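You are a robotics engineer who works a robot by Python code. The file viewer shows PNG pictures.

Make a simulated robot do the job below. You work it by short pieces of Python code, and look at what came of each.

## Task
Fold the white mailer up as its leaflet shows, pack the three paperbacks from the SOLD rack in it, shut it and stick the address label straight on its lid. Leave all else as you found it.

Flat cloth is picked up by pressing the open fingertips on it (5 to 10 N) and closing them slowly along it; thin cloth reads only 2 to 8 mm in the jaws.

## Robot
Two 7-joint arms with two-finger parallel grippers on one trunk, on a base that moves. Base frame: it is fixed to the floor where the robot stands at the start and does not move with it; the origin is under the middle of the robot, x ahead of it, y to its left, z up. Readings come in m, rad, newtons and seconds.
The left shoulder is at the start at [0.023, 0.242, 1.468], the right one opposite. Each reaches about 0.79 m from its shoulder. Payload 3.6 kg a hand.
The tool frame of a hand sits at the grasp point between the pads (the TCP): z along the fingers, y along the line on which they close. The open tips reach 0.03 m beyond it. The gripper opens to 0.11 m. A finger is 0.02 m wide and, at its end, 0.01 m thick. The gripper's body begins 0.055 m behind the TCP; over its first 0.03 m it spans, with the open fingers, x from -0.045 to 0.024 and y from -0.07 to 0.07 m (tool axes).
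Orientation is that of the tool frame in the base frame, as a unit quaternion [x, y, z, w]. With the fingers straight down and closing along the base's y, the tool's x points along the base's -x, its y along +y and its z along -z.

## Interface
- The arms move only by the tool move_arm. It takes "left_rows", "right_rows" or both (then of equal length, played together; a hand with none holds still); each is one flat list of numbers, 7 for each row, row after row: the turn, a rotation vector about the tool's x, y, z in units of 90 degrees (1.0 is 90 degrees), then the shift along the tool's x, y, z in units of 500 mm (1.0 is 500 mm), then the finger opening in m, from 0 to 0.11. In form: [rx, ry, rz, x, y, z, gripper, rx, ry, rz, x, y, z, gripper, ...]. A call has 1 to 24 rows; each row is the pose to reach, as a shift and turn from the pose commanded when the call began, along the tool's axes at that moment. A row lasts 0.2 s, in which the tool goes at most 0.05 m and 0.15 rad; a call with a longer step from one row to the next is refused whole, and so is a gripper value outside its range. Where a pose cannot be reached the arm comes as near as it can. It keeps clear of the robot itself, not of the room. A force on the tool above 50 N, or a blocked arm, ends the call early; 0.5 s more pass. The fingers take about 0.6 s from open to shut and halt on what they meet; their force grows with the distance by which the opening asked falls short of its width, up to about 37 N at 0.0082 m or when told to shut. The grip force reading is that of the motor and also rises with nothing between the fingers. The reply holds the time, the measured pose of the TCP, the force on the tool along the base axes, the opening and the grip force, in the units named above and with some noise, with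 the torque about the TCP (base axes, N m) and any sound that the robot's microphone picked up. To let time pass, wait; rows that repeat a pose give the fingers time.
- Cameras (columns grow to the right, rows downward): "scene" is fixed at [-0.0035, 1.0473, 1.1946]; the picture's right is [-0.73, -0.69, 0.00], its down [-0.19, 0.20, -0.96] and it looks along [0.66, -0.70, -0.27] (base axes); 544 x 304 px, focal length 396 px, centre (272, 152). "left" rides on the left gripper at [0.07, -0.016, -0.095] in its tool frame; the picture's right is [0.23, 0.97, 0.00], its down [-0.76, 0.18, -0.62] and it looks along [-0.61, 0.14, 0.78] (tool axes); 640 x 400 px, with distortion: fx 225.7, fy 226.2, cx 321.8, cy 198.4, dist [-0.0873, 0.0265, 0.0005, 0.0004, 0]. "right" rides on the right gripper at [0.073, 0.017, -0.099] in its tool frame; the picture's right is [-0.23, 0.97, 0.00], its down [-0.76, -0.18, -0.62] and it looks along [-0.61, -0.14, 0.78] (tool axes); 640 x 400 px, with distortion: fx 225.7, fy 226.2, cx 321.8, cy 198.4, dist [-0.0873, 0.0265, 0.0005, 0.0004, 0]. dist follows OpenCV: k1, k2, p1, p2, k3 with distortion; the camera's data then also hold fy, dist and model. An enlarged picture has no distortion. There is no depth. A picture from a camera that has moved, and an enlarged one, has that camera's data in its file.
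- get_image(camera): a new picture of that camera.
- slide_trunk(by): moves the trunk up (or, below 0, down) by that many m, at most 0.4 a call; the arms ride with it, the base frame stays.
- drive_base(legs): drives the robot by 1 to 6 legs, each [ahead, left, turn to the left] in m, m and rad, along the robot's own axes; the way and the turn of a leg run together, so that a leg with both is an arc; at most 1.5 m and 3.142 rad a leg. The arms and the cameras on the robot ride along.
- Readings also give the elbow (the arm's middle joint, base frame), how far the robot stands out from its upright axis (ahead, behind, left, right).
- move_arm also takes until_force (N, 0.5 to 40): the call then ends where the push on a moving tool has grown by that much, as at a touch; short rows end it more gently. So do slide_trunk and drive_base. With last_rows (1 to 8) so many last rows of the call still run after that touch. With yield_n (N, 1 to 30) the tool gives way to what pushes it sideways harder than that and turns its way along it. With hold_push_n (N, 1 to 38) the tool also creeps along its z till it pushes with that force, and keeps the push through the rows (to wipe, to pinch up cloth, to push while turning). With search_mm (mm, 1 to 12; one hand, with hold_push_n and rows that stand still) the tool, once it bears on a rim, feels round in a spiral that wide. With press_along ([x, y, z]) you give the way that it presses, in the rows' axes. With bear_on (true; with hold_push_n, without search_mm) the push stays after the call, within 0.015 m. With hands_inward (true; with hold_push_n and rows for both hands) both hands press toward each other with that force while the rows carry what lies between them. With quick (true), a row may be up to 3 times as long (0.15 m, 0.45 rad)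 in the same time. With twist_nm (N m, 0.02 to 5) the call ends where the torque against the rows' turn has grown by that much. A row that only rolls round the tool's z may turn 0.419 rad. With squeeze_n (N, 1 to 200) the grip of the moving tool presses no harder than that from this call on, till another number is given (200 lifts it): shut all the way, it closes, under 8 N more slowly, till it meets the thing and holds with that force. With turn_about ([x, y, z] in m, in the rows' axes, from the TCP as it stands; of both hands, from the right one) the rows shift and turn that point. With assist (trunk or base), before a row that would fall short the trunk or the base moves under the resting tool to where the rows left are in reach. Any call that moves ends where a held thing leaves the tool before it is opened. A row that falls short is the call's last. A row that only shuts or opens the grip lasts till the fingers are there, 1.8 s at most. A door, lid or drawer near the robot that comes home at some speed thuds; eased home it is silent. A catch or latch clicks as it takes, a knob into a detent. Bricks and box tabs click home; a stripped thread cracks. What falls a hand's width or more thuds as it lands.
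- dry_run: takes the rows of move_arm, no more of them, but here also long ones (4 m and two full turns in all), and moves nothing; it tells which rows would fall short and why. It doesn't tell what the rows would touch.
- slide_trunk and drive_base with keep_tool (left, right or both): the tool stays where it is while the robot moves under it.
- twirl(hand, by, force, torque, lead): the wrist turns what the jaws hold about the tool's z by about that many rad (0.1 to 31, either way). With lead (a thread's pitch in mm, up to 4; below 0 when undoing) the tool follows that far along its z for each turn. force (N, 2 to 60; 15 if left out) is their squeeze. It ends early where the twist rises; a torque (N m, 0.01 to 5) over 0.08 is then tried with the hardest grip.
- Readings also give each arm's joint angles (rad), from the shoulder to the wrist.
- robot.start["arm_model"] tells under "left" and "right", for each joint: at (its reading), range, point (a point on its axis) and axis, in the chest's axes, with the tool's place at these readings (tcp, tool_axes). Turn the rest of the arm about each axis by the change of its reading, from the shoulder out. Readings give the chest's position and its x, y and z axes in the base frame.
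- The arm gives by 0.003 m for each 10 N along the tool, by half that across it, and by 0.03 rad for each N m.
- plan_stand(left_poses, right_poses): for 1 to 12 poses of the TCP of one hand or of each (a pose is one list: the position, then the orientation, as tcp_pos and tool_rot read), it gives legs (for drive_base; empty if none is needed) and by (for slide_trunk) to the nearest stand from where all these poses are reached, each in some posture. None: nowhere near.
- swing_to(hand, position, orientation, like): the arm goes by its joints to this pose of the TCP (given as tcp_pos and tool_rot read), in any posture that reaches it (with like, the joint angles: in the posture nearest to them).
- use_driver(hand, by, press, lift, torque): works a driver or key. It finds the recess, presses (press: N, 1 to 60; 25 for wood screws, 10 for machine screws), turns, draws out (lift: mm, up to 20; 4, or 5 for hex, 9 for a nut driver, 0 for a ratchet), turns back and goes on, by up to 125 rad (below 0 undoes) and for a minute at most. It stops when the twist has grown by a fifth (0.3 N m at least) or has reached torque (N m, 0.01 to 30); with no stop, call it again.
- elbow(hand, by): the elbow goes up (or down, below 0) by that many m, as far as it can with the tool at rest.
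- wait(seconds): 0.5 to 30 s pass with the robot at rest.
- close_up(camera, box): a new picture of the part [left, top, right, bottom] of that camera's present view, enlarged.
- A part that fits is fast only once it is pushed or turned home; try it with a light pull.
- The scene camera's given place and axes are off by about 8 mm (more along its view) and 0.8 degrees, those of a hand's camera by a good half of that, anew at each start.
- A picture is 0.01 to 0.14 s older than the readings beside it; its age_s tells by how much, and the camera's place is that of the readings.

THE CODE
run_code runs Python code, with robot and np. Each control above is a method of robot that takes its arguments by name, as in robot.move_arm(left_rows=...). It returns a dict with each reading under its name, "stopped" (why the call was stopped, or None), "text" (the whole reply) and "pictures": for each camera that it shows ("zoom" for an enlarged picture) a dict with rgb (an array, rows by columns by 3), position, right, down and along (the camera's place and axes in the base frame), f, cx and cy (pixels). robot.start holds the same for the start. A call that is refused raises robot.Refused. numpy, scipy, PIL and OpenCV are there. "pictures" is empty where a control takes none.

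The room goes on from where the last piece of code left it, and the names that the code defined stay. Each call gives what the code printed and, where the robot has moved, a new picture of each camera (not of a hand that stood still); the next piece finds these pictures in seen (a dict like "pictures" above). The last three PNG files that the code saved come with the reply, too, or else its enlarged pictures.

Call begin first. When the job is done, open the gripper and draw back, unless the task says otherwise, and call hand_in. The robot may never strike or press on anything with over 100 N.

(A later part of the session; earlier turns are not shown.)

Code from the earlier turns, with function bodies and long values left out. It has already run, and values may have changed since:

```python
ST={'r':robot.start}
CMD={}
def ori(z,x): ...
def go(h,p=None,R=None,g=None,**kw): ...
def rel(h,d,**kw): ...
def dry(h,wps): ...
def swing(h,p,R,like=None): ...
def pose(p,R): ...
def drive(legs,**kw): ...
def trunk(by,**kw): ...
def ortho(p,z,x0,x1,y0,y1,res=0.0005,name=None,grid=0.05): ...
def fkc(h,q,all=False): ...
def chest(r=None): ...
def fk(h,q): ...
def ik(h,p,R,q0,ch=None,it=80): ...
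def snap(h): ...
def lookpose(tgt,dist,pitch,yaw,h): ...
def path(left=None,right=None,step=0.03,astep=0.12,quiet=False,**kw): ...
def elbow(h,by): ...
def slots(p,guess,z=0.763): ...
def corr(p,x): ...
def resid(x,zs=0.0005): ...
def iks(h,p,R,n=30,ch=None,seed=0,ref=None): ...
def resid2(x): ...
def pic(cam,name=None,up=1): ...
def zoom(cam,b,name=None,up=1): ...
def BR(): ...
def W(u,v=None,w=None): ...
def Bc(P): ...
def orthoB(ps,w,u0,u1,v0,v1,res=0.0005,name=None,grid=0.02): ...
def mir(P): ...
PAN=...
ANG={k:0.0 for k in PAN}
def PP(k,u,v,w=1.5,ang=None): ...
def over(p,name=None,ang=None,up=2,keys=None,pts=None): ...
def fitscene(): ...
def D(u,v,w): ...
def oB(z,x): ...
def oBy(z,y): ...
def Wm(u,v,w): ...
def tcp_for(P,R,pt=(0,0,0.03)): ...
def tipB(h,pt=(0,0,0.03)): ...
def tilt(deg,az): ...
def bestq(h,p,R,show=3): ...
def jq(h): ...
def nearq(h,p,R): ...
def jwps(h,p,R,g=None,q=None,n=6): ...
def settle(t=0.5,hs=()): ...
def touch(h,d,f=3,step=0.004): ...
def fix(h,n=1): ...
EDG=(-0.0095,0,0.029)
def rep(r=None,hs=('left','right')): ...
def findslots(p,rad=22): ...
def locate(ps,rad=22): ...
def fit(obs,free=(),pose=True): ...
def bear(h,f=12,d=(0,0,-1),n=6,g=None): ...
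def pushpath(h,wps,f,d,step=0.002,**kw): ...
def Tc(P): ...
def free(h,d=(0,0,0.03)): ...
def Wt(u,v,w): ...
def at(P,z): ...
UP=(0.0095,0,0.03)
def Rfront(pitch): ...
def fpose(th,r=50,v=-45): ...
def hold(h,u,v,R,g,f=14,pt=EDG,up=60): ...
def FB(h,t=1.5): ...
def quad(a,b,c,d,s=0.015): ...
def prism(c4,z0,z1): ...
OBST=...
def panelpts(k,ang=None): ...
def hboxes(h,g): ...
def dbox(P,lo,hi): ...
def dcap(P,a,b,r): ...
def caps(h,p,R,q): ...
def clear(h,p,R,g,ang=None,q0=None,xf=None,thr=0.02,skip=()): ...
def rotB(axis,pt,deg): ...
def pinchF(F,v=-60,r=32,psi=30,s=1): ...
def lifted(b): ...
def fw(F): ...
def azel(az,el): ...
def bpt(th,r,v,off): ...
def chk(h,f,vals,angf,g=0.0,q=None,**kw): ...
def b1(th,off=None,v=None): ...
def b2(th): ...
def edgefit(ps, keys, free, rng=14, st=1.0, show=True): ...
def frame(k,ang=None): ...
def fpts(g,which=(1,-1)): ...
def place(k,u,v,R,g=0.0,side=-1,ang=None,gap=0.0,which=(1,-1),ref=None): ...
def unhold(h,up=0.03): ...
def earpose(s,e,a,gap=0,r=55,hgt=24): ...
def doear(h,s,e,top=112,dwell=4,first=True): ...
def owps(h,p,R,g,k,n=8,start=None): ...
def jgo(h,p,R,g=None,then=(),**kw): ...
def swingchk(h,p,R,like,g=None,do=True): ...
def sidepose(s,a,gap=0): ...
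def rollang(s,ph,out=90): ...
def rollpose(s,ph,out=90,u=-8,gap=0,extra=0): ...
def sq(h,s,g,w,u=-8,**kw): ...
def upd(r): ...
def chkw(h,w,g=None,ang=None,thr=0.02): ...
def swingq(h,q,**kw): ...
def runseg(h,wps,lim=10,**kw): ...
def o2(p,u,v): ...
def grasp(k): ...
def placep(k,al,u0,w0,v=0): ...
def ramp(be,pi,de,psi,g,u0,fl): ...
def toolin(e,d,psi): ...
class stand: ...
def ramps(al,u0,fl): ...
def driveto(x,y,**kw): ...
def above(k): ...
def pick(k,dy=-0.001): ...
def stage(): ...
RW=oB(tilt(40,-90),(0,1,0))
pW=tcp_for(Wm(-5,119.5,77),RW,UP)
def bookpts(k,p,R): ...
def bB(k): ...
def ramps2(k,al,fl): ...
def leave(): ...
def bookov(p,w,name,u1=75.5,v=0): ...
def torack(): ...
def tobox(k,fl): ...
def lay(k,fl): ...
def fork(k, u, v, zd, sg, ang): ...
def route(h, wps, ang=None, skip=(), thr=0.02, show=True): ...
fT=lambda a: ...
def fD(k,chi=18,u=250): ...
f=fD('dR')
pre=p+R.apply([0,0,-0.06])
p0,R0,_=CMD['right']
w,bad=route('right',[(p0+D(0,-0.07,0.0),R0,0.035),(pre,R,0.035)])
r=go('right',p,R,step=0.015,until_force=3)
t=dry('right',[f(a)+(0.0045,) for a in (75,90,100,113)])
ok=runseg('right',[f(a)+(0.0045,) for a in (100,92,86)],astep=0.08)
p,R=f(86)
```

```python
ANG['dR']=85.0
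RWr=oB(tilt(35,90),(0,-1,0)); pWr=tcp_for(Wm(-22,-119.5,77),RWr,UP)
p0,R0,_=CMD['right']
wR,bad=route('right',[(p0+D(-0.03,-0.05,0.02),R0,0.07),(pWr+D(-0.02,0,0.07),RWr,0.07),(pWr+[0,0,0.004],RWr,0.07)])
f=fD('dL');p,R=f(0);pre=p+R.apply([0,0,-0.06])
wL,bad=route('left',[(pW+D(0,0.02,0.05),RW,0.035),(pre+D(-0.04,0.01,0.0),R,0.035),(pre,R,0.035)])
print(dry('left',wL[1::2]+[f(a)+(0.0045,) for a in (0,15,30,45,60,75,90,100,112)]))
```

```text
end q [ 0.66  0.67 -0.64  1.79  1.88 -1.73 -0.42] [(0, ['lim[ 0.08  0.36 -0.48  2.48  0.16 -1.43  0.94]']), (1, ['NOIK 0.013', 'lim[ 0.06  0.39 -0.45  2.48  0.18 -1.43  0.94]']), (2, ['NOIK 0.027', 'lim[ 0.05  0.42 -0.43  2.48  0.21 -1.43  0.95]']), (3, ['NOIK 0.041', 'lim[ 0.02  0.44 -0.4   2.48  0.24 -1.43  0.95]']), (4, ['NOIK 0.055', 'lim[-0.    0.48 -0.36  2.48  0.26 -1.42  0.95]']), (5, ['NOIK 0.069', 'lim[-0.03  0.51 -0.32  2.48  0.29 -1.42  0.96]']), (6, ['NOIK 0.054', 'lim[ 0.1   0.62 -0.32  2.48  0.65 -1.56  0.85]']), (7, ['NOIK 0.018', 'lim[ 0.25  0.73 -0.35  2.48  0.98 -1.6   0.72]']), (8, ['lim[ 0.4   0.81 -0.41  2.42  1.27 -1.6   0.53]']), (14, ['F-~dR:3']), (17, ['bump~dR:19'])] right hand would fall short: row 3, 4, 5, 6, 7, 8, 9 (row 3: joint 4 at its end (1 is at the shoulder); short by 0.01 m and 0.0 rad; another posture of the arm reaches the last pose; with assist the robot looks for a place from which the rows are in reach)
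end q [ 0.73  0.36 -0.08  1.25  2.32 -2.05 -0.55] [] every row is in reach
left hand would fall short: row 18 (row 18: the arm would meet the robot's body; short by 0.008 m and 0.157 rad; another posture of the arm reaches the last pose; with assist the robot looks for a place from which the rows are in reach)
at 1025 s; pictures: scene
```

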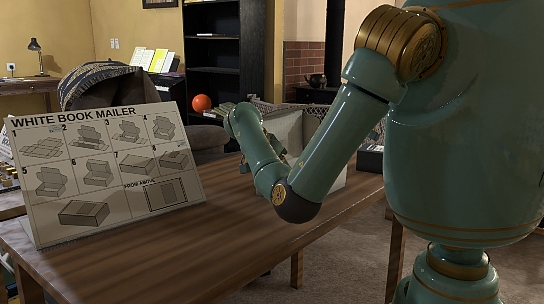

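```python
pWr=tcp_for(Wm(-28,-119.5,77),RWr,UP)
wR,bad=route('right',[(p0+D(0.0,-0.07,0.0),R0,0.06),(pWr+D(-0.01,-0.03,0.07),RWr,0.06)])
if not [b for b in bad if any('lim' not in s for s in b[1])]:
    r=path(right=wR,step=0.04,astep=0.14);assert not r['bad']
    unhold('left',0.05)
    driveto(0.22,0.13,keep_tool='both');rep();print(jq('left').round(2),jq('right').round(2))
    wR,bad=route('right',[(pWr+D(0,0,0.04),RWr,0.06),(pWr+[0,0,0.004],RWr,0.06)])
    wL,bad=route('left',[(pre+D(-0.04,0.01,0.0),R,0.035),(pre,R,0.035)])
    print(dry('left',wL[1::2]+[f(a)+(0.0045,) for a in (0,15,30,45,60,75,90,100,112)]))
    over(pic('right'),'z0.png');over(pic('left'),'z1.png')
```

```text
end q [ 0.81  0.89 -0.72  1.93  2.07 -1.68 -0.35] [(0, ['lim[ 0.09  0.38 -0.47  2.46  0.16 -1.41  0.94]']), (1, ['lim[ 0.08  0.41 -0.44  2.47  0.19 -1.39  0.94]']), (2, ['lim[ 0.07  0.45 -0.4   2.48  0.22 -1.36  0.95]']), (3, ['lim[ 0.05  0.49 -0.37  2.48  0.25 -1.34  0.95]']), (4, ['lim[ 0.04  0.53 -0.33  2.48  0.28 -1.31  0.95]']), (5, ['lim[ 0.02  0.57 -0.3   2.48  0.3  -1.27  0.95]']), (6, ['lim[ 0.14  0.73 -0.32  2.47  0.64 -1.37  0.84]']), (7, ['lim[ 0.29  0.87 -0.39  2.42  0.96 -1.38  0.68]'])] every row is in reach
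r tipB [ -36.9 -140.8  153.2] FB [ 0.6  0.5 -0.1] w 0.0597 gf 0.0 err [1.  1.  0.8]
l tipB [ -5.5 113.5  83.7] FB [ 1.3 -0.1  1.5] w 0.0699 gf 0.1 err [0. 0. 0.]
stand [0.2199, 0.1319, -0.002] None
l tipB [ -4.1 114.2 131.8] FB [ 0.9 -1.2 -0.8] w 0.0699 gf 0.0 err [0. 0. 0.]
r tipB [ -37.  -140.3  152.2] FB [0.2 0.9 0.4] w 0.0597 gf 0.0 err [0. 0. 0.]
[ 0.59  0.47 -0.27  1.78  1.95 -2.08 -0.24] [ 0.88  0.66 -0.77  1.85  1.97 -1.76 -0.2 ]
end q [ 0.79  0.54 -0.79  1.71  1.79 -1.67 -0.34] [] every row is in reach
end q [ 0.88  0.45 -0.1   0.95  2.45 -2.2  -0.62] [] every row is in reach
every row is in reach
at 1034 s; pictures: scene, right, left, z0.png, z1.png
```

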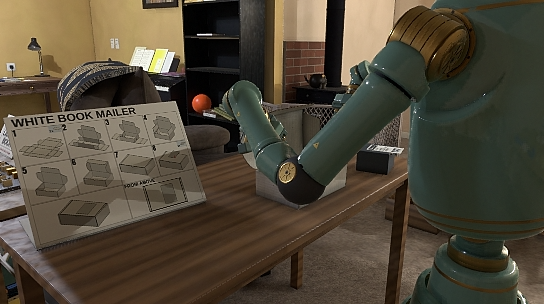

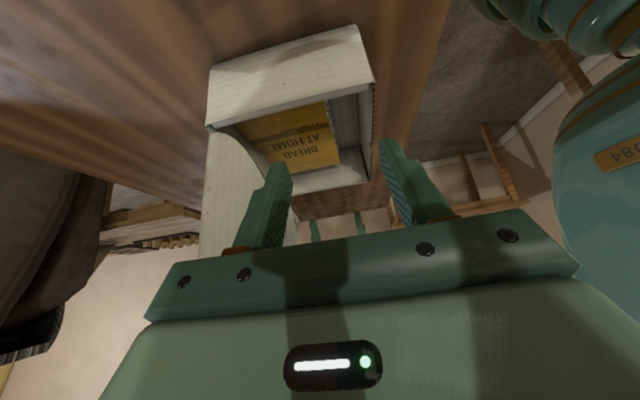

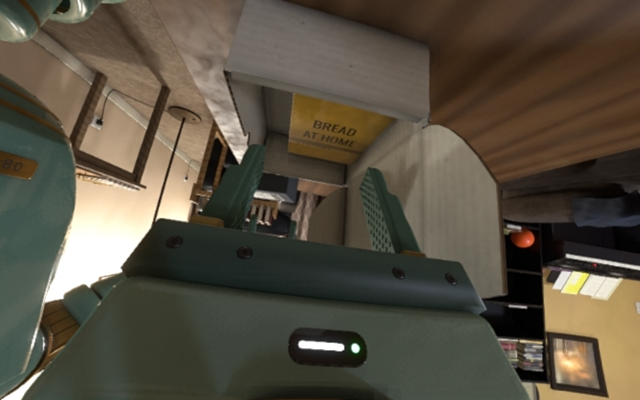

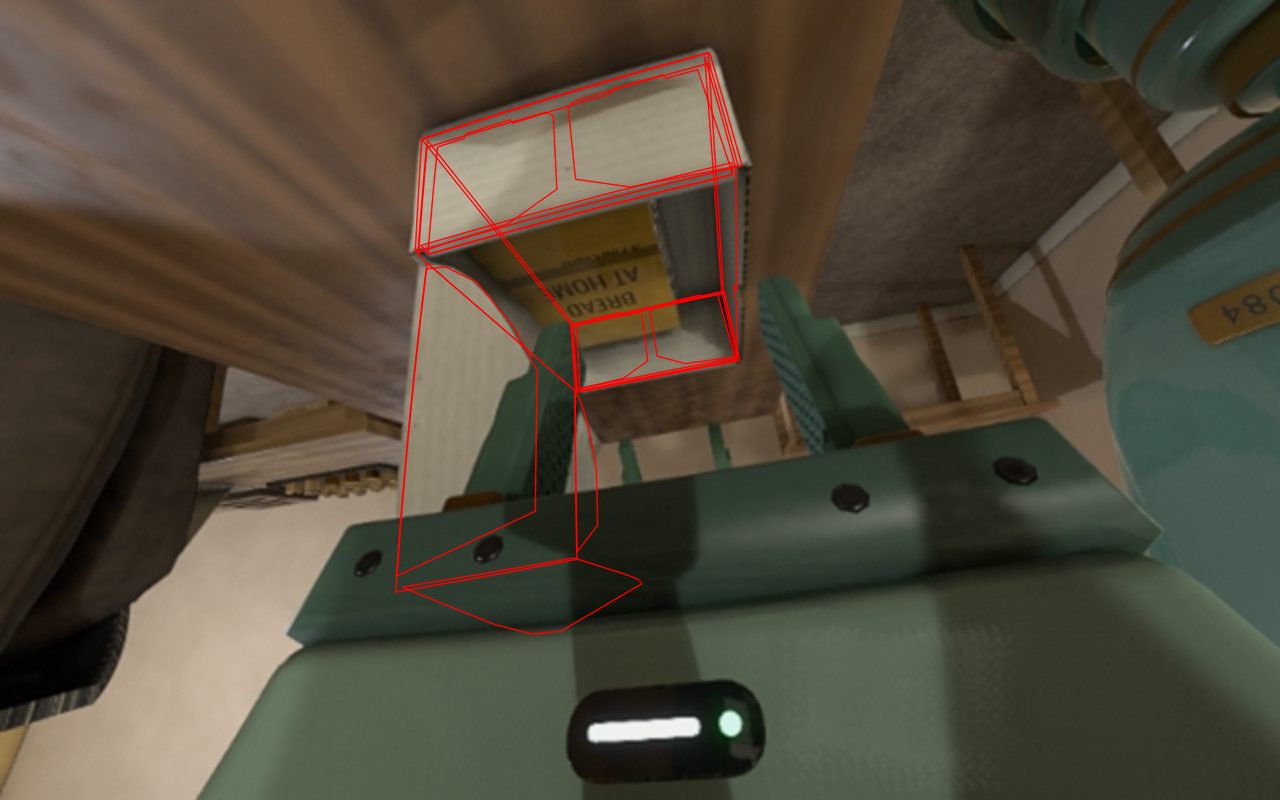

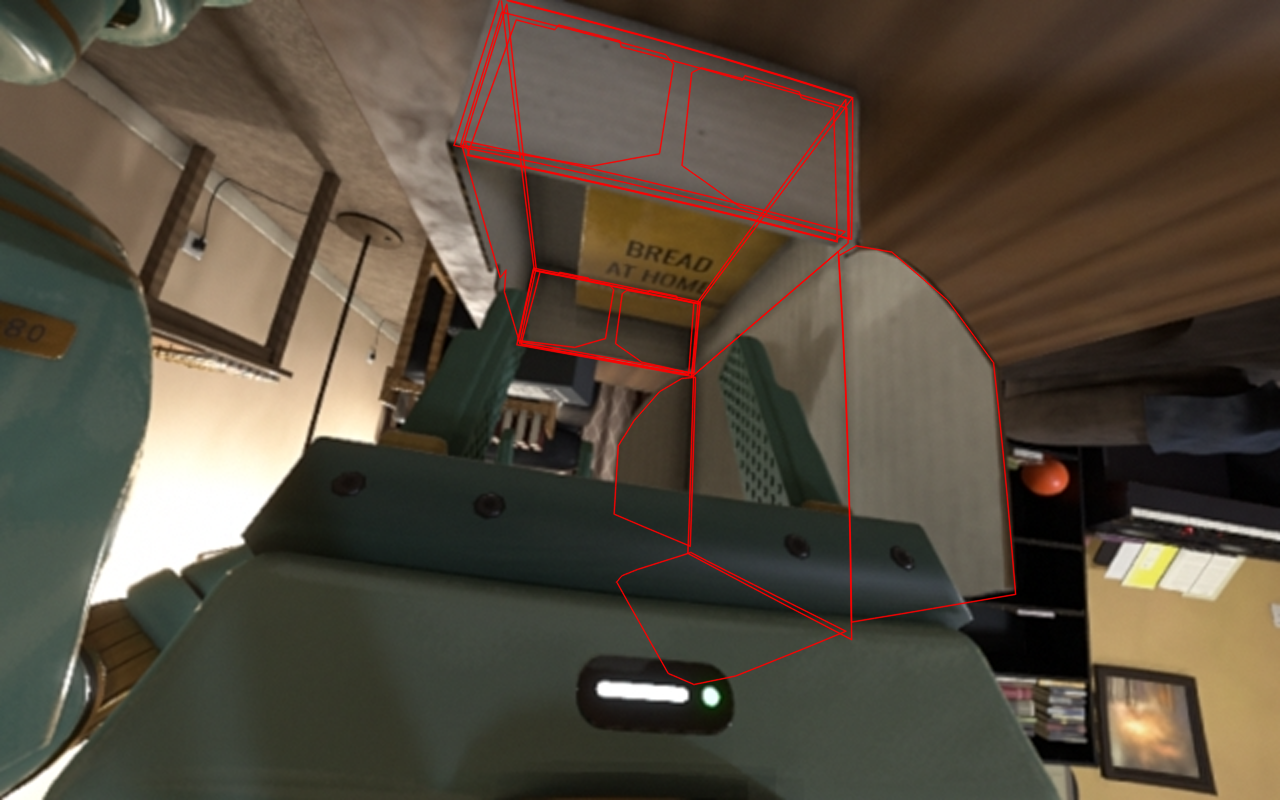

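```python
r=path(right=wR,quiet=True);assert not r['bad'];bear('right',10,n=7)
print(OBST['leaflet'].min(0),OBST['leaflet'].max(0))
q=jq('left')
for w_ in wL[5::3]+[f(0)+(0.035,)]:
    q,o=clear('left',*w_,q0=q,thr=0.09,skip=tuple(PAN));print(fk('left',q)[2][5].round(3),o)
```

```text
r tipB [ -26.6 -112.2   81.2] FB [ 1.  -0.6 10.3] w 0.0595 gf 0.1 err [0. 0. 0.]
[0.846 0.418 0.76 ] [1.02  0.839 1.026]
[0.743 0.58  1.011] []
[0.763 0.576 1.011] []
[0.783 0.572 1.011] ['body~leaflet:86']
[0.785 0.515 0.993] ['body~leaflet:76']
at 1038 s; pictures: scene, right
```

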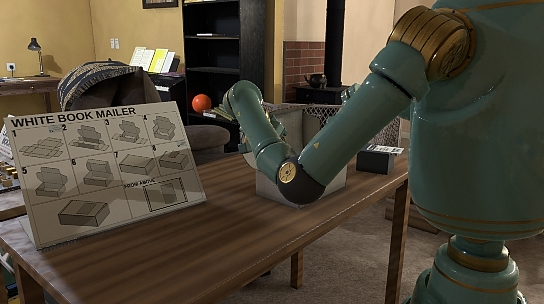

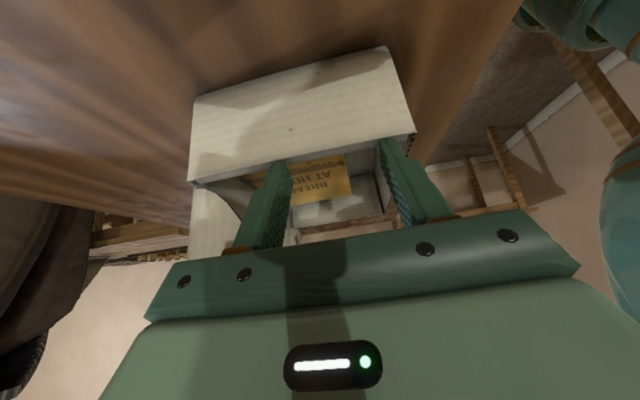

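```python
path(left=wL,step=0.04,astep=0.14);settle(0.5)
over(pic('left'),'z0.png')
p,R=f(0)
r=go('left',p,R,step=0.015,until_force=3);assert not r['bad']
go('left',g=0.0045,squeeze_n=25,quiet=True);settle(0.8,['left'])
ok=runseg('left',[f(a)+(0.0045,) for a in (10,20,30,40,50,60)],astep=0.08);rep();print(ok,ST['r']['left_ft_torque'],jq('left').round(2),ST['r']['left_elbow'])
over(pic('left'),'z1.png',ang={'dL':58})
print(dry('left',[f(a)+(0.0045,) for a in (75,90,100,112)]))
```

```text
l tipB [ 85.3 188.2 183.4] FB [ 0.3 -0.4 -0.1] w 0.035 gf 0.0 err [-2.9 -0.4  0. ]
l tipB [ 86.1 131.5 165.3] FB [-0.2  0.8 -0.2] w 0.035 gf 0.1 err [-0.6  0.   0.4]
l tipB [ 86.  131.6 165.1] FB [0.3 0.1 0.6] w 0.0038 gf 0.9 err [-0.7  0.1  0.1]
l tipB [ 66.5 120.2 165.7] FB [0.6 1.7 0.4] w 0.0041 gf 0.6 err [-1.7 -0.4 -0.9]
l tipB [ 66.5 120.2 165.7] FB [0.6 1.7 0.4] w 0.0041 gf 0.6 err [-1.7 -0.4 -0.9]
r tipB [ -26.7 -112.1   81.2] FB [ 1.9 -0.9  8.9] w 0.0595 gf 0.0 err [-0.1  0.1  0. ]
True [0.04, 0.02, -0.05] [ 0.18 -0.05  0.09  2.1   0.95 -1.32 -0.16] [0.3317, 0.361, 0.8789]
every row is in reach
at 1051 s; pictures: scene, left, z0.png, z1.png
```

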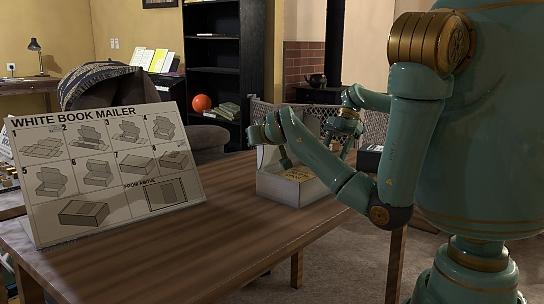

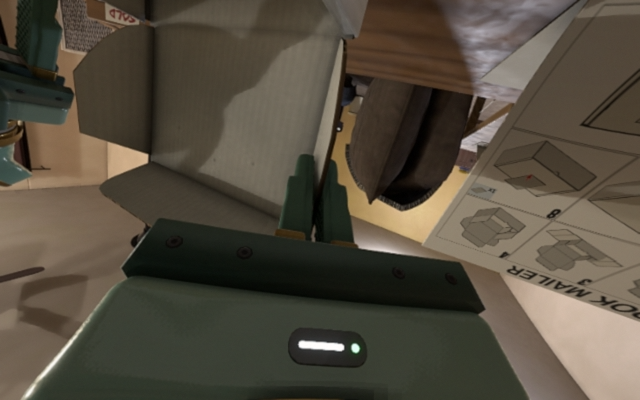

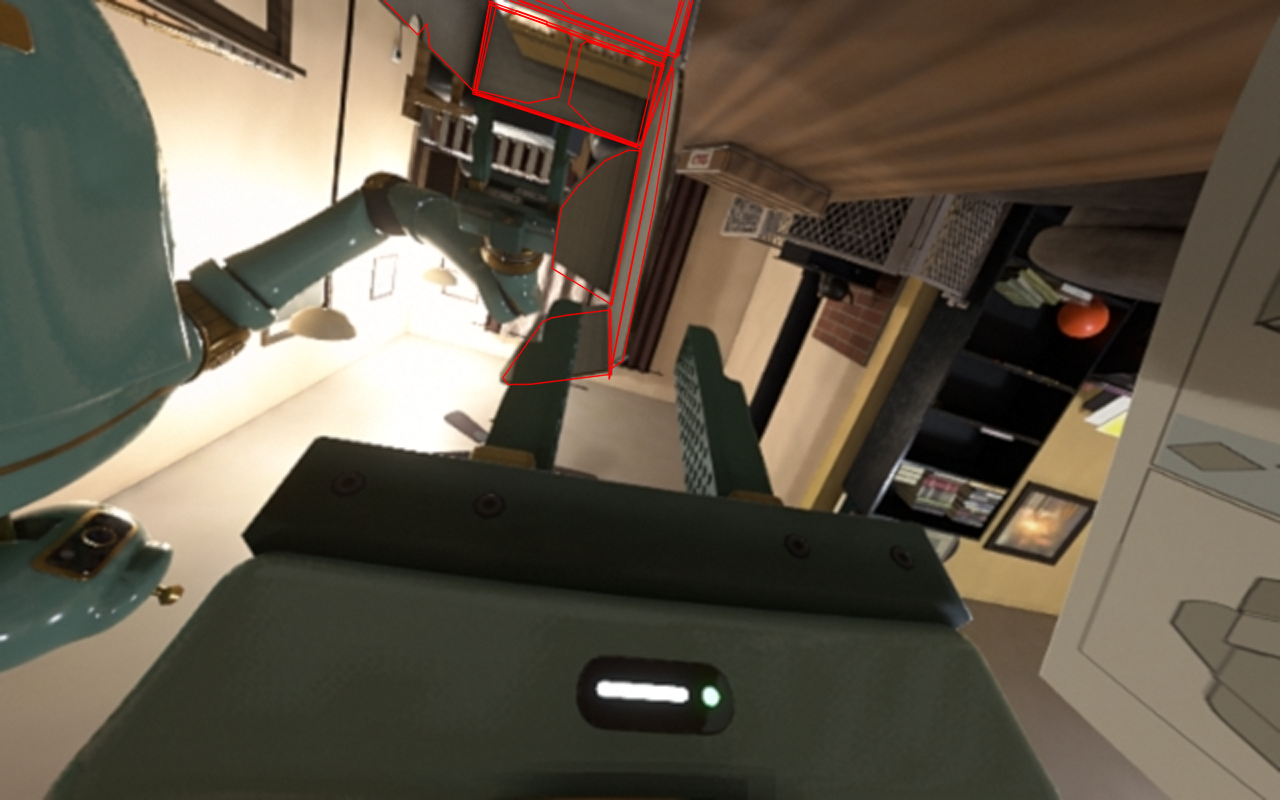

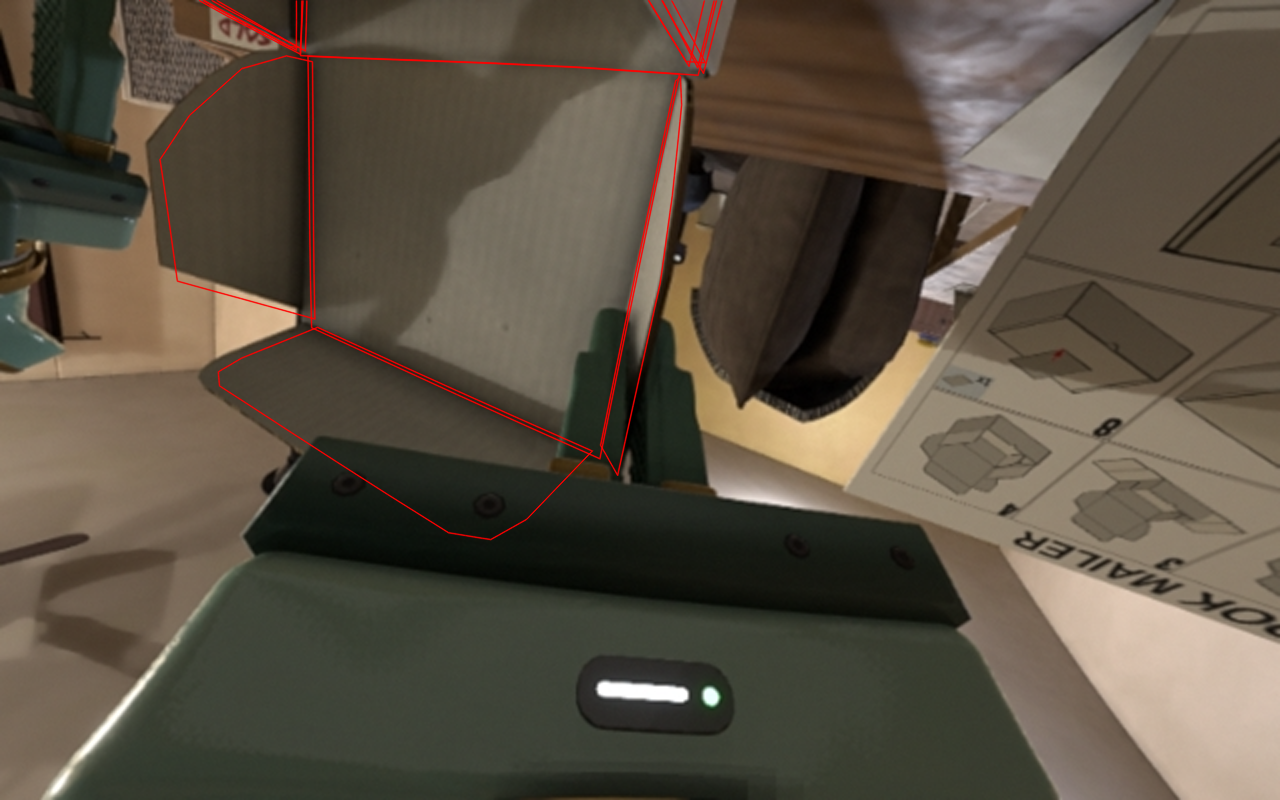

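```python
elbow('left',0.05)
t=dry('left',[f(a)+(0.0045,) for a in (75,90,100,112)]);print(t);assert 'every row' in t
ok=runseg('left',[f(a)+(0.0045,) for a in (70,80,90,100,112)],astep=0.08);rep();print(ok,ST['r']['left_ft_torque'],jq('left').round(2),ST['r']['left_elbow'])
assert ok
settle(4.0)
ok=runseg('left',[f(a)+(0.0045,) for a in (100,92,86)],astep=0.08);rep(hs=['left'])
go('left',g=0.025,quiet=True);settle(0.5)
p,R=f(86);go('left',p+R.apply([0,0,-0.06]),R,quiet=True);settle(0.6,['left'])
ANG['dL']=85.0
over(zoom('left',[200,0,440,220]),'z1.png');over(zoom('scene',[220,70,400,200]),'z2.png');print(jq('left').round(2))
```

```text
l tipB [ 66.8 119.9 165.9] FB [-0.2  2.   0.7] w 0.0041 gf 0.1 err [-1.3 -0.7 -0.7]
[0.3505, 0.5303, 0.9258] [0.267, 0.559, -0.351, 2.1, 0.719, -0.899, 0.422]
every row is in reach
l tipB [ 65.9 103.  165.2] FB [0.2 2.2 1. ] w 0.0041 gf 0.6 err [-1.   1.1 -1.3]
l tipB [ 65.9 103.  165.2] FB [0.2 2.2 1. ] w 0.0041 gf 0.6 err [-1.   1.1 -1.3]
r tipB [ -26.9 -112.3   81.2] FB [ 1.2 -0.9  9.5] w 0.0595 gf 0.1 err [-0.2 -0.1 -0.1]
True [-0.06, 0.0, -0.02] [ 0.29 -0.12 -0.54  1.92 -0.47 -1.58  1.27] [0.3638, 0.3233, 0.8891]
l tipB [ 65.1 111.5 166.8] FB [ 0.5 -0.1  0.1] w 0.0039 gf 0.6 err [-0.3 -0.1  0.2]
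l tipB [ 65.1 111.5 166.8] FB [ 0.5 -0.1  0.1] w 0.0039 gf 0.6 err [-0.3 -0.1  0.2]
l tipB [  9.2 115.5 189.9] FB [-0.4 -0.5  0.1] w 0.0248 gf 0.0 err [-1.1 -0.1 -0.2]
[ 0.13  0.24 -0.49  2.37  0.05 -1.44  0.96]
at 1068 s; pictures: scene, left, z1.png, z2.png
```

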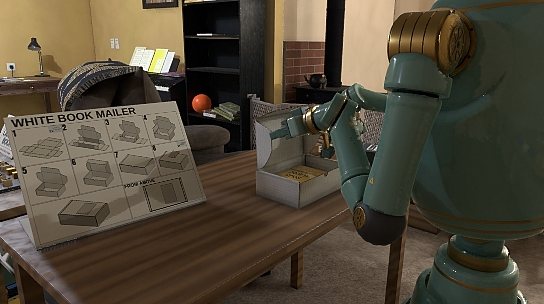

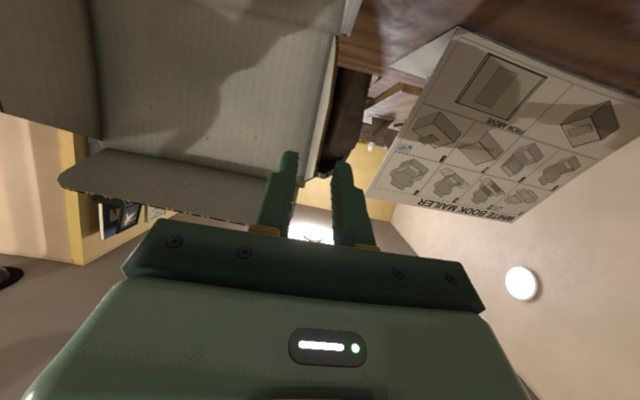

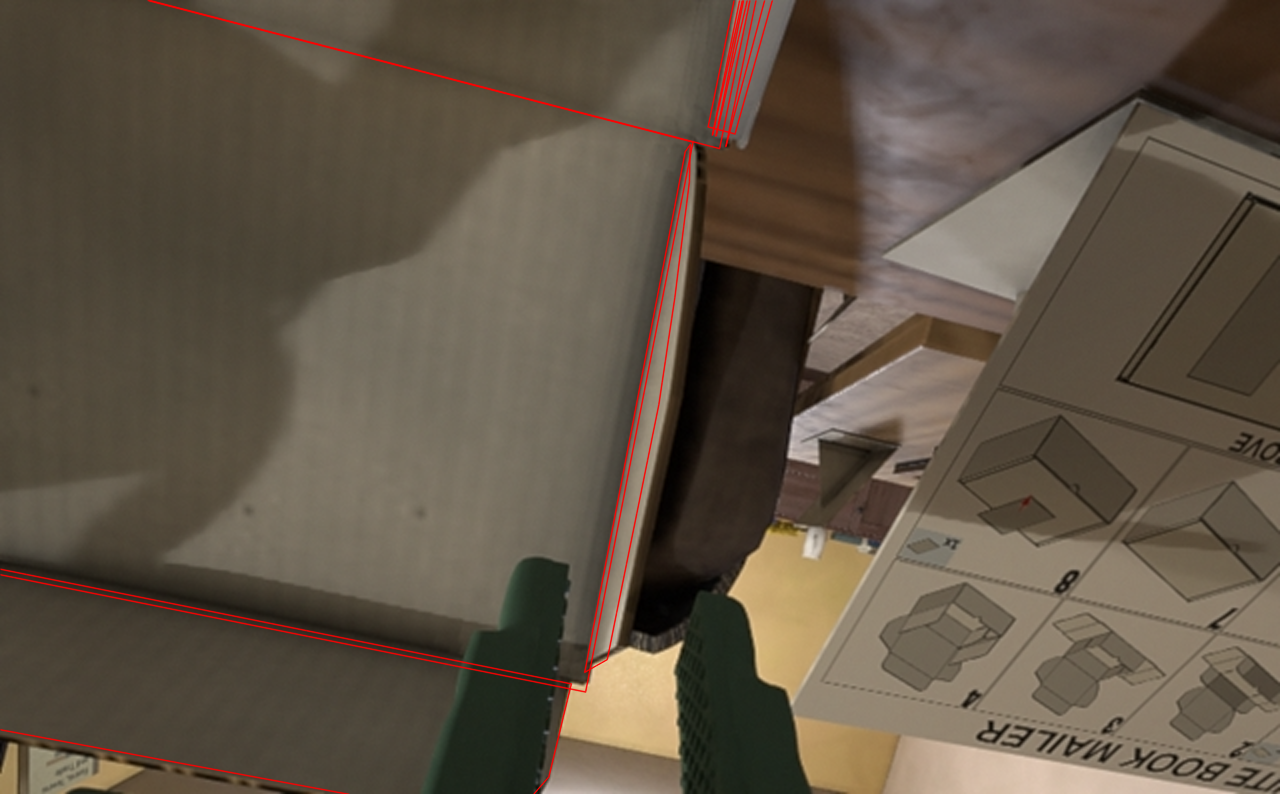

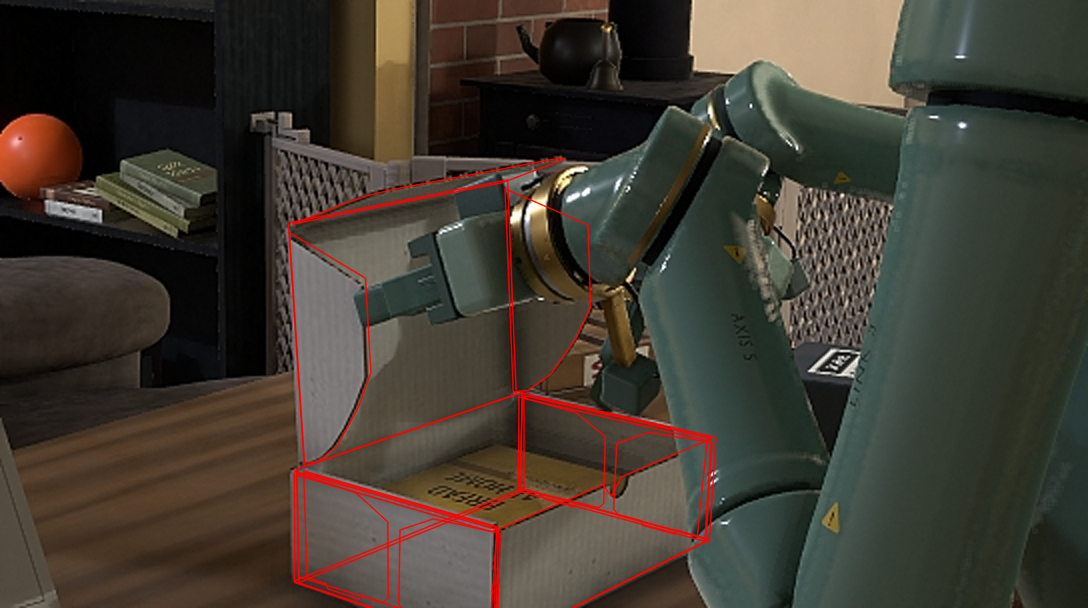

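```python
ANG['dL']=83.0
VS=25
def zR(ze):
    t=np.radians(ze);z=D(np.cos(t),0,np.sin(t));m=D(-np.sin(t),0,np.cos(t));return ori(z,D(0,-1,0)),z,m
def lidA(L,ze=270,da=35,g=0.105,gap=0):
    R,z,m=zR(ze);PA=PP('lid',302-da,VS,-gap,{'lid':L})
    return tcp_for(PA-m*g/2,R),R,g
def strad(L,th,ze,d=44,gapB=0,info=False):
    R,z,m=zR(ze);an={'lid':L,'tuck':th};PB=PP('tuck',302+d,VS,0,an)
    a0=PP('lid',302,VS,0,an);a1=PP('lid',202,VS,0,an);t=((PB-a0)@z)/((a1-a0)@z);PA=a0+(a1-a0)*t
    PB=PB-m*gapB/1000;g=(PA-PB)@m
    if info: print(L,th,ze,'g',round(g*1000),'dA',round(t*100),'B',(Bc(PB)*1000).round(1),'Bout',(Bc(PB-m*0.01)*1000).round(1),'tip',(Bc(PP('tuck',367,0,0,an))*1000).round(1))
    return tcp_for((PA+PB)/2,R),R,g
SW=[(52,72,270,42),(54,85,273,43),(56,96,277,44),(60,102,281,44),(64,104,284,44),(68,104,286,44),(71,103,286,44)]
for a in SW: strad(*a,info=True)
RH=oB(tilt(73,-90),(0,0,1));pH=tcp_for(Wm(-33,120,77),RH,EDG);gH=0.05
print('hold',(Bc(pH+RH.apply(UP))*1000).round(1))
qH=bestq('left',pH,RH)
for L in (0,30,50,70,91): print(L,clear('left',pH,RH,gH,ang={'lid':L,'dL':88,'tuck':90},q0=qH,skip=('sL','tL','iL'))[1])
q=nearq('right',*lidA(0)[:2])
for L in (-3,15,30,45,52):
    q,o=clear('right',*lidA(L),ang={'lid':L},q0=q);print(L,q.round(2),o)
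for a in SW:
    q,o=clear('right',*strad(*a),ang={'lid':a[0],'tuck':a[1]},q0=q);print(a,q.round(2),o)
```

```text
52 72 270 g 64 dA 35 B [-73.8  25.  150.2] Bout [-83.8  25.  150.2] tip [-93.2   0.  137.9]
54 85 273 g 68 dA 47 B [-71.   25.  136.7] Bout [-81.   25.  136.2] tip [-85.9  -0.  120.5]
56 96 277 g 67 dA 53 B [-67.   25.  125.6] Bout [-76.9  25.  124.4] tip [-77.3   0.  107.3]
60 102 281 g 66 dA 57 B [-65.9  25.  113.4] Bout [-75.7  25.  111.5] tip [-72.9   0.   93.6]
64 104 284 g 67 dA 60 B [-66.7  25.  102.8] Bout [-76.4  25.  100.3] tip [-71.6  -0.   82.3]
68 104 286 g 70 dA 63 B [-68.3  25.   92.5] Bout [-77.9  25.   89.8] tip [-71.7   0.   71.8]
71 103 286 g 75 dA 69 B [-69.7  25.   84.9] Bout [-79.3  25.   82.2] tip [-72.5  -0.   64.1]
hold [-33.  113.5  94.9]
   0.87 [ 0.32  0.39 -0.06  1.5   2.25 -1.84  2.26] [0.37 0.49 0.91]
   0.89 [ 0.32  0.35 -0.    1.5   2.23 -1.91  2.3 ] [0.37 0.48 0.91]
   1.03 [ 0.5   0.79 -0.66  1.5   2.54 -1.29  1.88] [0.39 0.58 0.98]
0 []
30 ['f-~dL:2']
50 ['f-~dL:2']
70 ['f+~dL:3']
91 []
-3 [ 1.46 -0.13 -1.21  1.04  1.93 -2.21  0.25] ['f-~lid:-1', 'F-~lid:-1', 'F-~tuck:-1']
15 [ 1.44 -0.06 -1.25  1.26  2.01 -2.25  0.42] ['f-~lid:2']
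30 [ 1.41 -0.02 -1.29  1.4   2.02 -2.24  0.52] []
45 [ 1.37  0.01 -1.33  1.51  1.99 -2.22  0.59] []
52 [ 1.34  0.02 -1.34  1.54  1.97 -2.21  0.6 ] []
(52, 72, 270, 42) [ 1.34 -0.01 -1.31  1.45  1.95 -2.21  0.53] ['f+~tuck:2']
(54, 85, 273, 43) [ 1.31 -0.   -1.32  1.48  1.85 -2.18  0.51] ['f-~lid:2']
(56, 96, 277, 44) [ 1.28  0.01 -1.33  1.52  1.74 -2.16  0.52] ['f-~lid:3']
(60, 102, 281, 44) [ 1.25  0.02 -1.35  1.57  1.64 -2.13  0.53] ['f-~lid:2']
(64, 104, 284, 44) [ 1.22  0.03 -1.37  1.6   1.55 -2.11  0.54] []
(68, 104, 286, 44) [ 1.2   0.04 -1.39  1.62  1.49 -2.09  0.54] ['f-~lid:2']
(71, 103, 286, 44) [ 1.18  0.04 -1.39  1.61  1.46 -2.07  0.52] ['f-~lid:2', 'f+~tuck:3']
at 1068 s; pictures: none, as the robot has not moved
```

```python
RH=oB(tilt(79,-90),(0,0,1));pH=tcp_for(Wm(-33,119.5,77),RH,EDG);print((Bc(pH+RH.apply(UP))*1000).round(1))
p0,R0,_=CMD['left']
wL,bad=route('left',[(p0+D(0.0,0.09,0.0),R0,0.05),(pH+D(0,0.03,0.09),RH,0.05),(pH+D(0,0,0.03),RH,0.05)])
q=jq('left')
for w_ in wL[::2]:
    q,o=clear('left',*w_,q0=q);print(q.round(2),o)
```

```text
[-33.  114.9  95.5]
end q [ 0.41  0.72 -0.46  1.52  2.56 -1.42  1.96] [(0, ['lim[ 0.12  0.29 -0.45  2.38  0.09 -1.42  0.95]']), (1, ['lim[ 0.1   0.33 -0.41  2.4   0.12 -1.4   0.95]']), (2, ['lim[ 0.08  0.38 -0.37  2.41  0.16 -1.38  0.95]']), (3, ['lim[ 0.06  0.42 -0.33  2.42  0.2  -1.35  0.95]']), (4, ['lim[ 0.04  0.47 -0.28  2.42  0.23 -1.32  0.95]']), (5, ['lim[ 0.02  0.52 -0.24  2.43  0.27 -1.28  0.95]']), (6, ['lim[-0.03  0.53 -0.07  2.39  0.65 -1.11  1.08]'])] every row is in reach
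[ 0.12  0.29 -0.45  2.38  0.09 -1.42  0.95] ['lim[ 0.12  0.29 -0.45  2.38  0.09 -1.42  0.95]']
[ 0.08  0.38 -0.37  2.41  0.16 -1.38  0.95] ['lim[ 0.08  0.38 -0.37  2.41  0.16 -1.38  0.95]']
[ 0.04  0.47 -0.28  2.42  0.23 -1.32  0.95] ['lim[ 0.04  0.47 -0.28  2.42  0.23 -1.32  0.95]']
[-0.03  0.53 -0.07  2.39  0.65 -1.11  1.07] ['lim[-0.03  0.53 -0.07  2.39  0.65 -1.11  1.07]']
[ 0.01  0.62  0.06  2.18  1.53 -1.06  1.35] []
[ 0.22  0.78 -0.15  1.84  2.3  -1.27  1.8 ] []
[ 0.41  0.8  -0.38  1.62  2.62 -1.46  2.08] []
[ 0.4   0.76 -0.4   1.58  2.58 -1.46  2.05] []
[ 0.4   0.71 -0.42  1.54  2.55 -1.45  2.01] []
at 1068 s; pictures: scene
```

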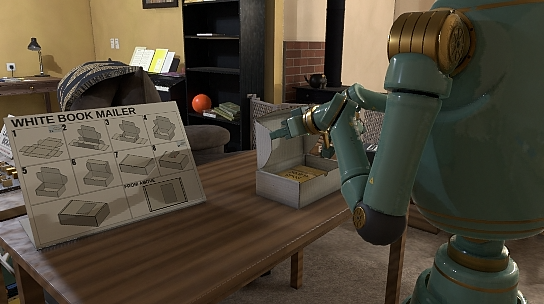

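```python
r=path(left=wL,step=0.04,astep=0.14);assert not r['bad']
go('left',pH+[0,0,0.005],quiet=True);settle(0.6,['left']);print(jq('left').round(2),ST['r']['left_elbow'])
over(zoom('left',[160,0,480,230]),'z0.png');zoom('scene',[200,90,400,230],'z1.png',2)
```

```text
l tipB [-34.8 116.  114.9] FB [-0.2  0.6  0.5] w 0.0498 gf 0.0 err [-1.7 -0.8 -1.2]
l tipB [-34.7 115.5  90.9] FB [ 0.3  0.4 -0.2] w 0.0498 gf 0.1 err [-1.5 -1.3 -0.3]
[ 0.41  0.68 -0.48  1.44  2.56 -1.44  1.9 ] [0.3824, 0.5626, 0.9537]
at 1077 s; pictures: scene, left, z0.png, z1.png
```

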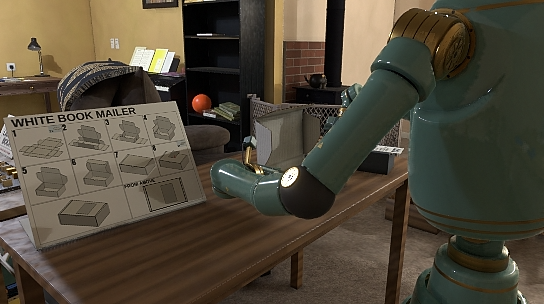

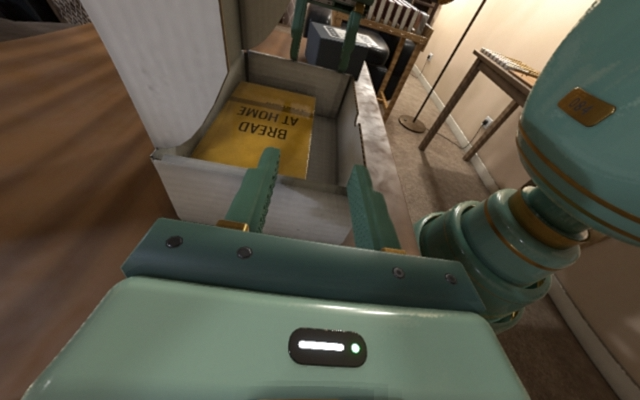

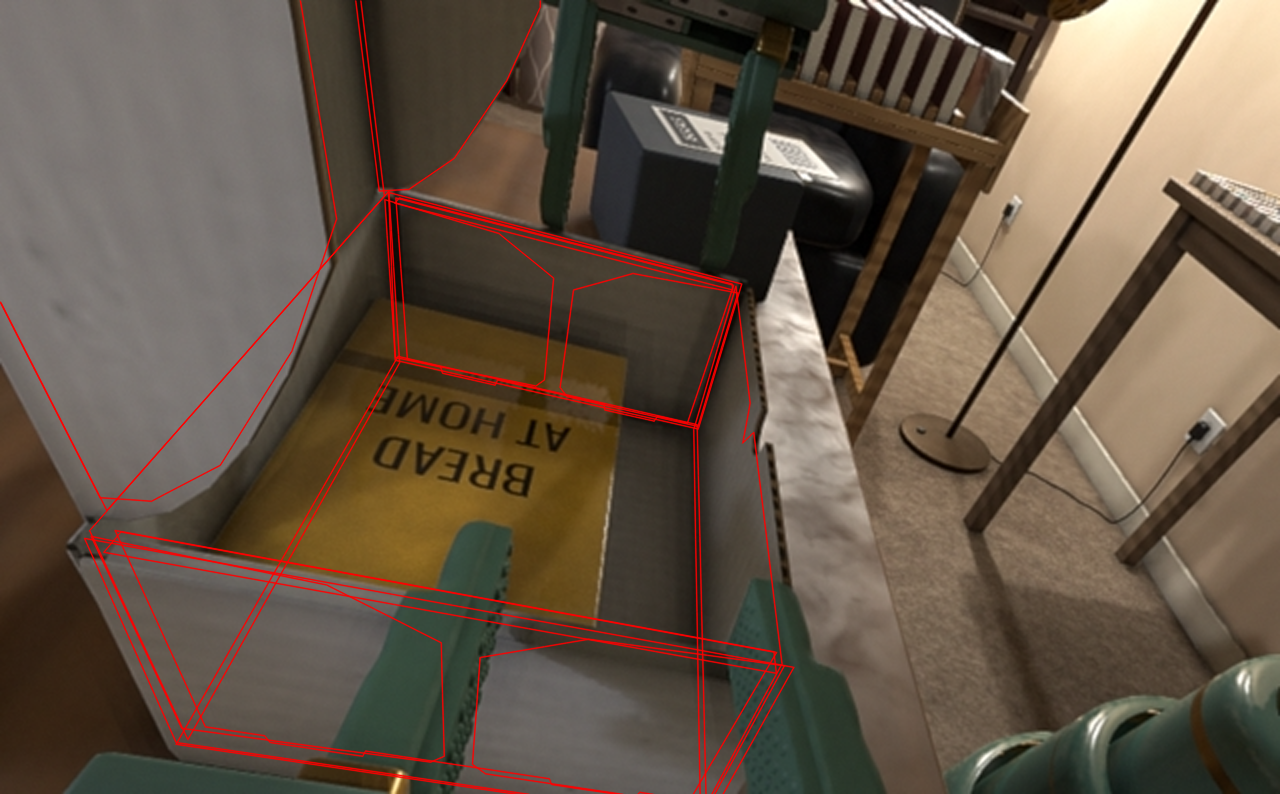

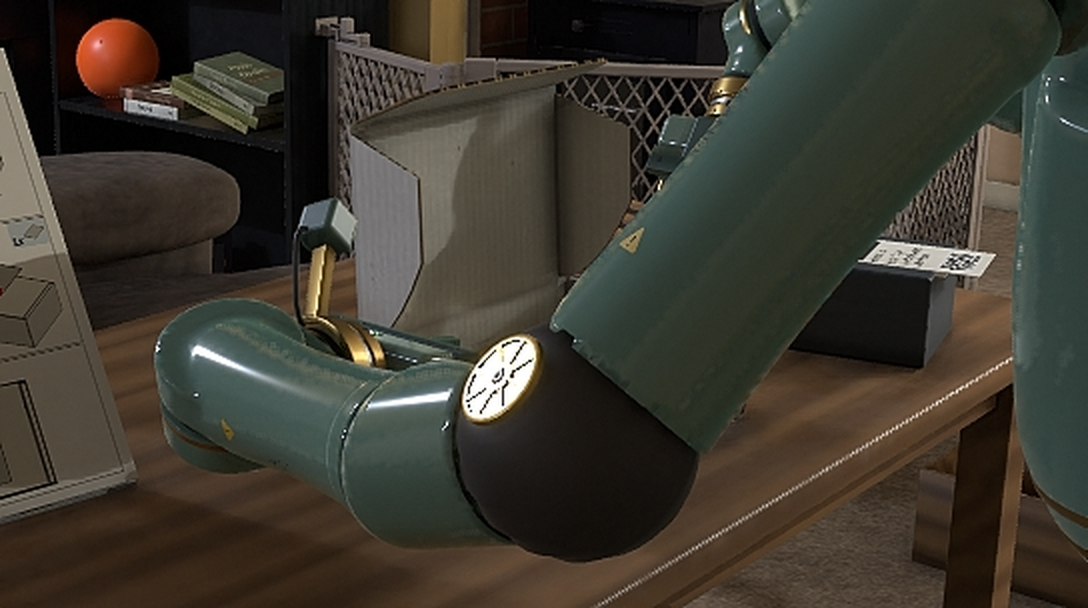

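```python
rel('left',D(0.001,0.0025,0),quiet=True);settle(0.4);bear('left',15,n=9)
unhold('right',0.04)
p,R,g=lidA(-3.5,gap=10,g=0.11)
p0,R0,_=CMD['right']
wR,bad=route('right',[(p0+D(0,-0.02,0.12),R0,0.11),(Wm(-10,-90,320),R,0.11),(p+[0,0,0.085],R,0.11),(p,R,0.11)])
rep()
```

```text
Traceback (most recent call last):
  File "code137", line 1, in <module>
    rel('left',D(0.001,0.0025,0),quiet=True);settle(0.4);bear('left',15,n=9)
                                             ~~~~~~^^^^^
  File "code22", line 24, in settle
    r=upd(robot.wait(seconds=t))
          ~~~~~~~~~~^^^^^^^^^^^
Refused: 0.4 is not a number from 0.5 to 30
at 1077 s; pictures: scene, left
```

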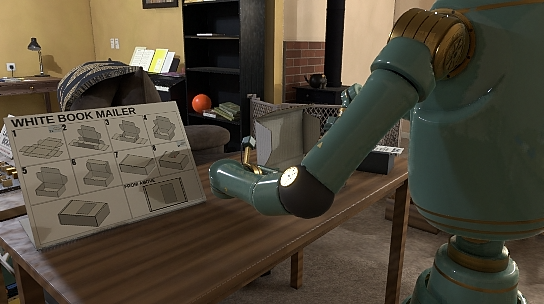

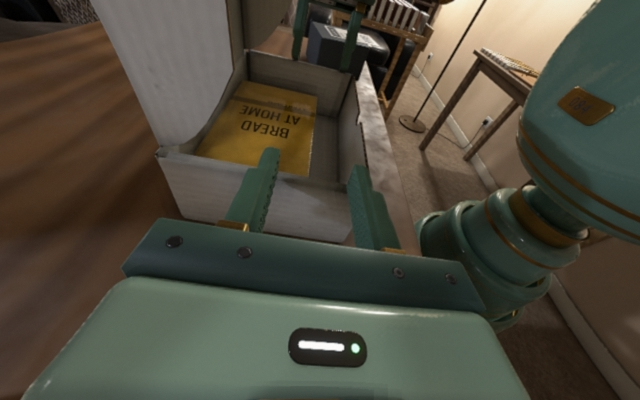

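```python
settle(0.5);bear('left',14,n=9)
unhold('right',0.04)
p,R,g=lidA(-3.5,gap=10,g=0.11)
p0,R0,_=CMD['right']
wR,bad=route('right',[(p0+D(0,-0.02,0.12),R0,0.11),(Wm(-10,-90,320),R,0.11),(p+[0,0,0.085],R,0.11),(p,R,0.11)])
rep()
```

```text
l tipB [-33.9 119.8  82.8] FB [ 0.6  1.5 13. ] w 0.0498 gf 0.0 err [0. 0. 0.]
r tipB [ -27.1 -112.1   81.5] FB [ 1.2 -0.1  2.9] w 0.0595 gf 0.0 err [0. 0. 0.]
end q [ 1.52 -0.13 -1.3   0.99  1.97 -2.11  0.17] [(0, ['f-~dR:-3']), (1, ['f-~dR:-1']), (2, ['f-~dR:-0'])] every row is in reach
l tipB [-33.8 119.7  82.8] FB [-1.2  1.8 13.6] w 0.05 gf 0.4 err [ 0.2 -0.1  0. ]
r tipB [ -29.3 -112.5  120.3] FB [ 0.   0.2 -0.3] w 0.0598 gf 0.0 err [0. 0. 0.]
at 1083 s; pictures: scene, right, left
```

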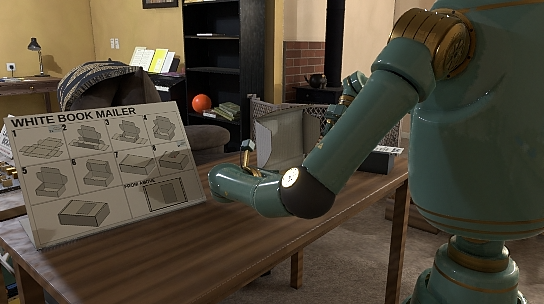

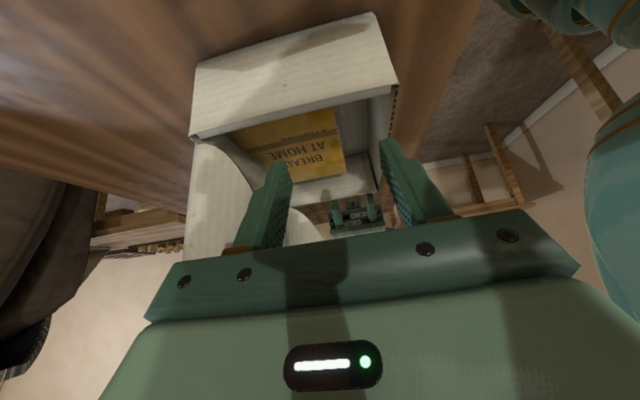

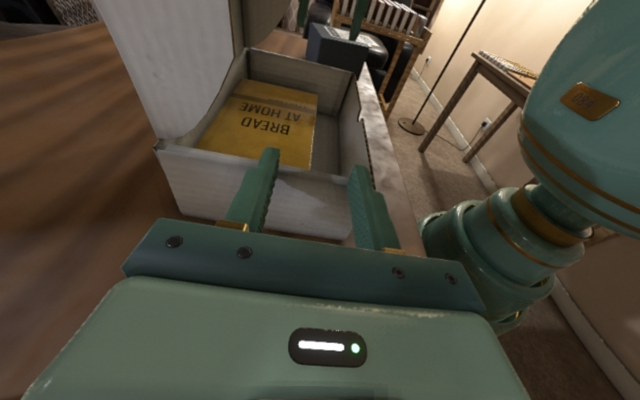

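```python
unhold('left',0.008)
go('left',pH+D(0.001,-0.001,0.004),RH,quiet=True);settle(0.7,['left']);bear('left',14,n=9);settle(0.6,['left'])
wR,bad=route('right',[(p0+D(-0.02,-0.04,0.04),R0,0.06),(p0+D(-0.02,-0.04,0.13),R0,0.06),(Wm(-10,-90,320),R,0.11),(p+[0,0,0.085],R,0.11),(p,R,0.11)])
zoom('left',[200,100,440,250],'z0.png',2)
```

```text
l tipB [-33.8 118.7  85. ] FB [1.1 1.8 3.8] w 0.0496 gf 0.0 err [0. 0. 0.]
l tipB [-31.9 116.1  88.7] FB [-0.6  0.7  0.5] w 0.0497 gf 0.1 err [-0.   0.4 -1.5]
l tipB [-30.2 116.7  85.5] FB [-0.2  1.5 15.2] w 0.0497 gf 0.1 err [0. 0. 0.]
l tipB [-30.2 117.   85.4] FB [ 0.   2.  14.2] w 0.0497 gf 0.0 err [ 0.   0.3 -0.1]
end q [ 1.52 -0.13 -1.3   0.99  1.97 -2.11  0.17] [] every row is in reach
at 1089 s; pictures: scene, z0.png
```

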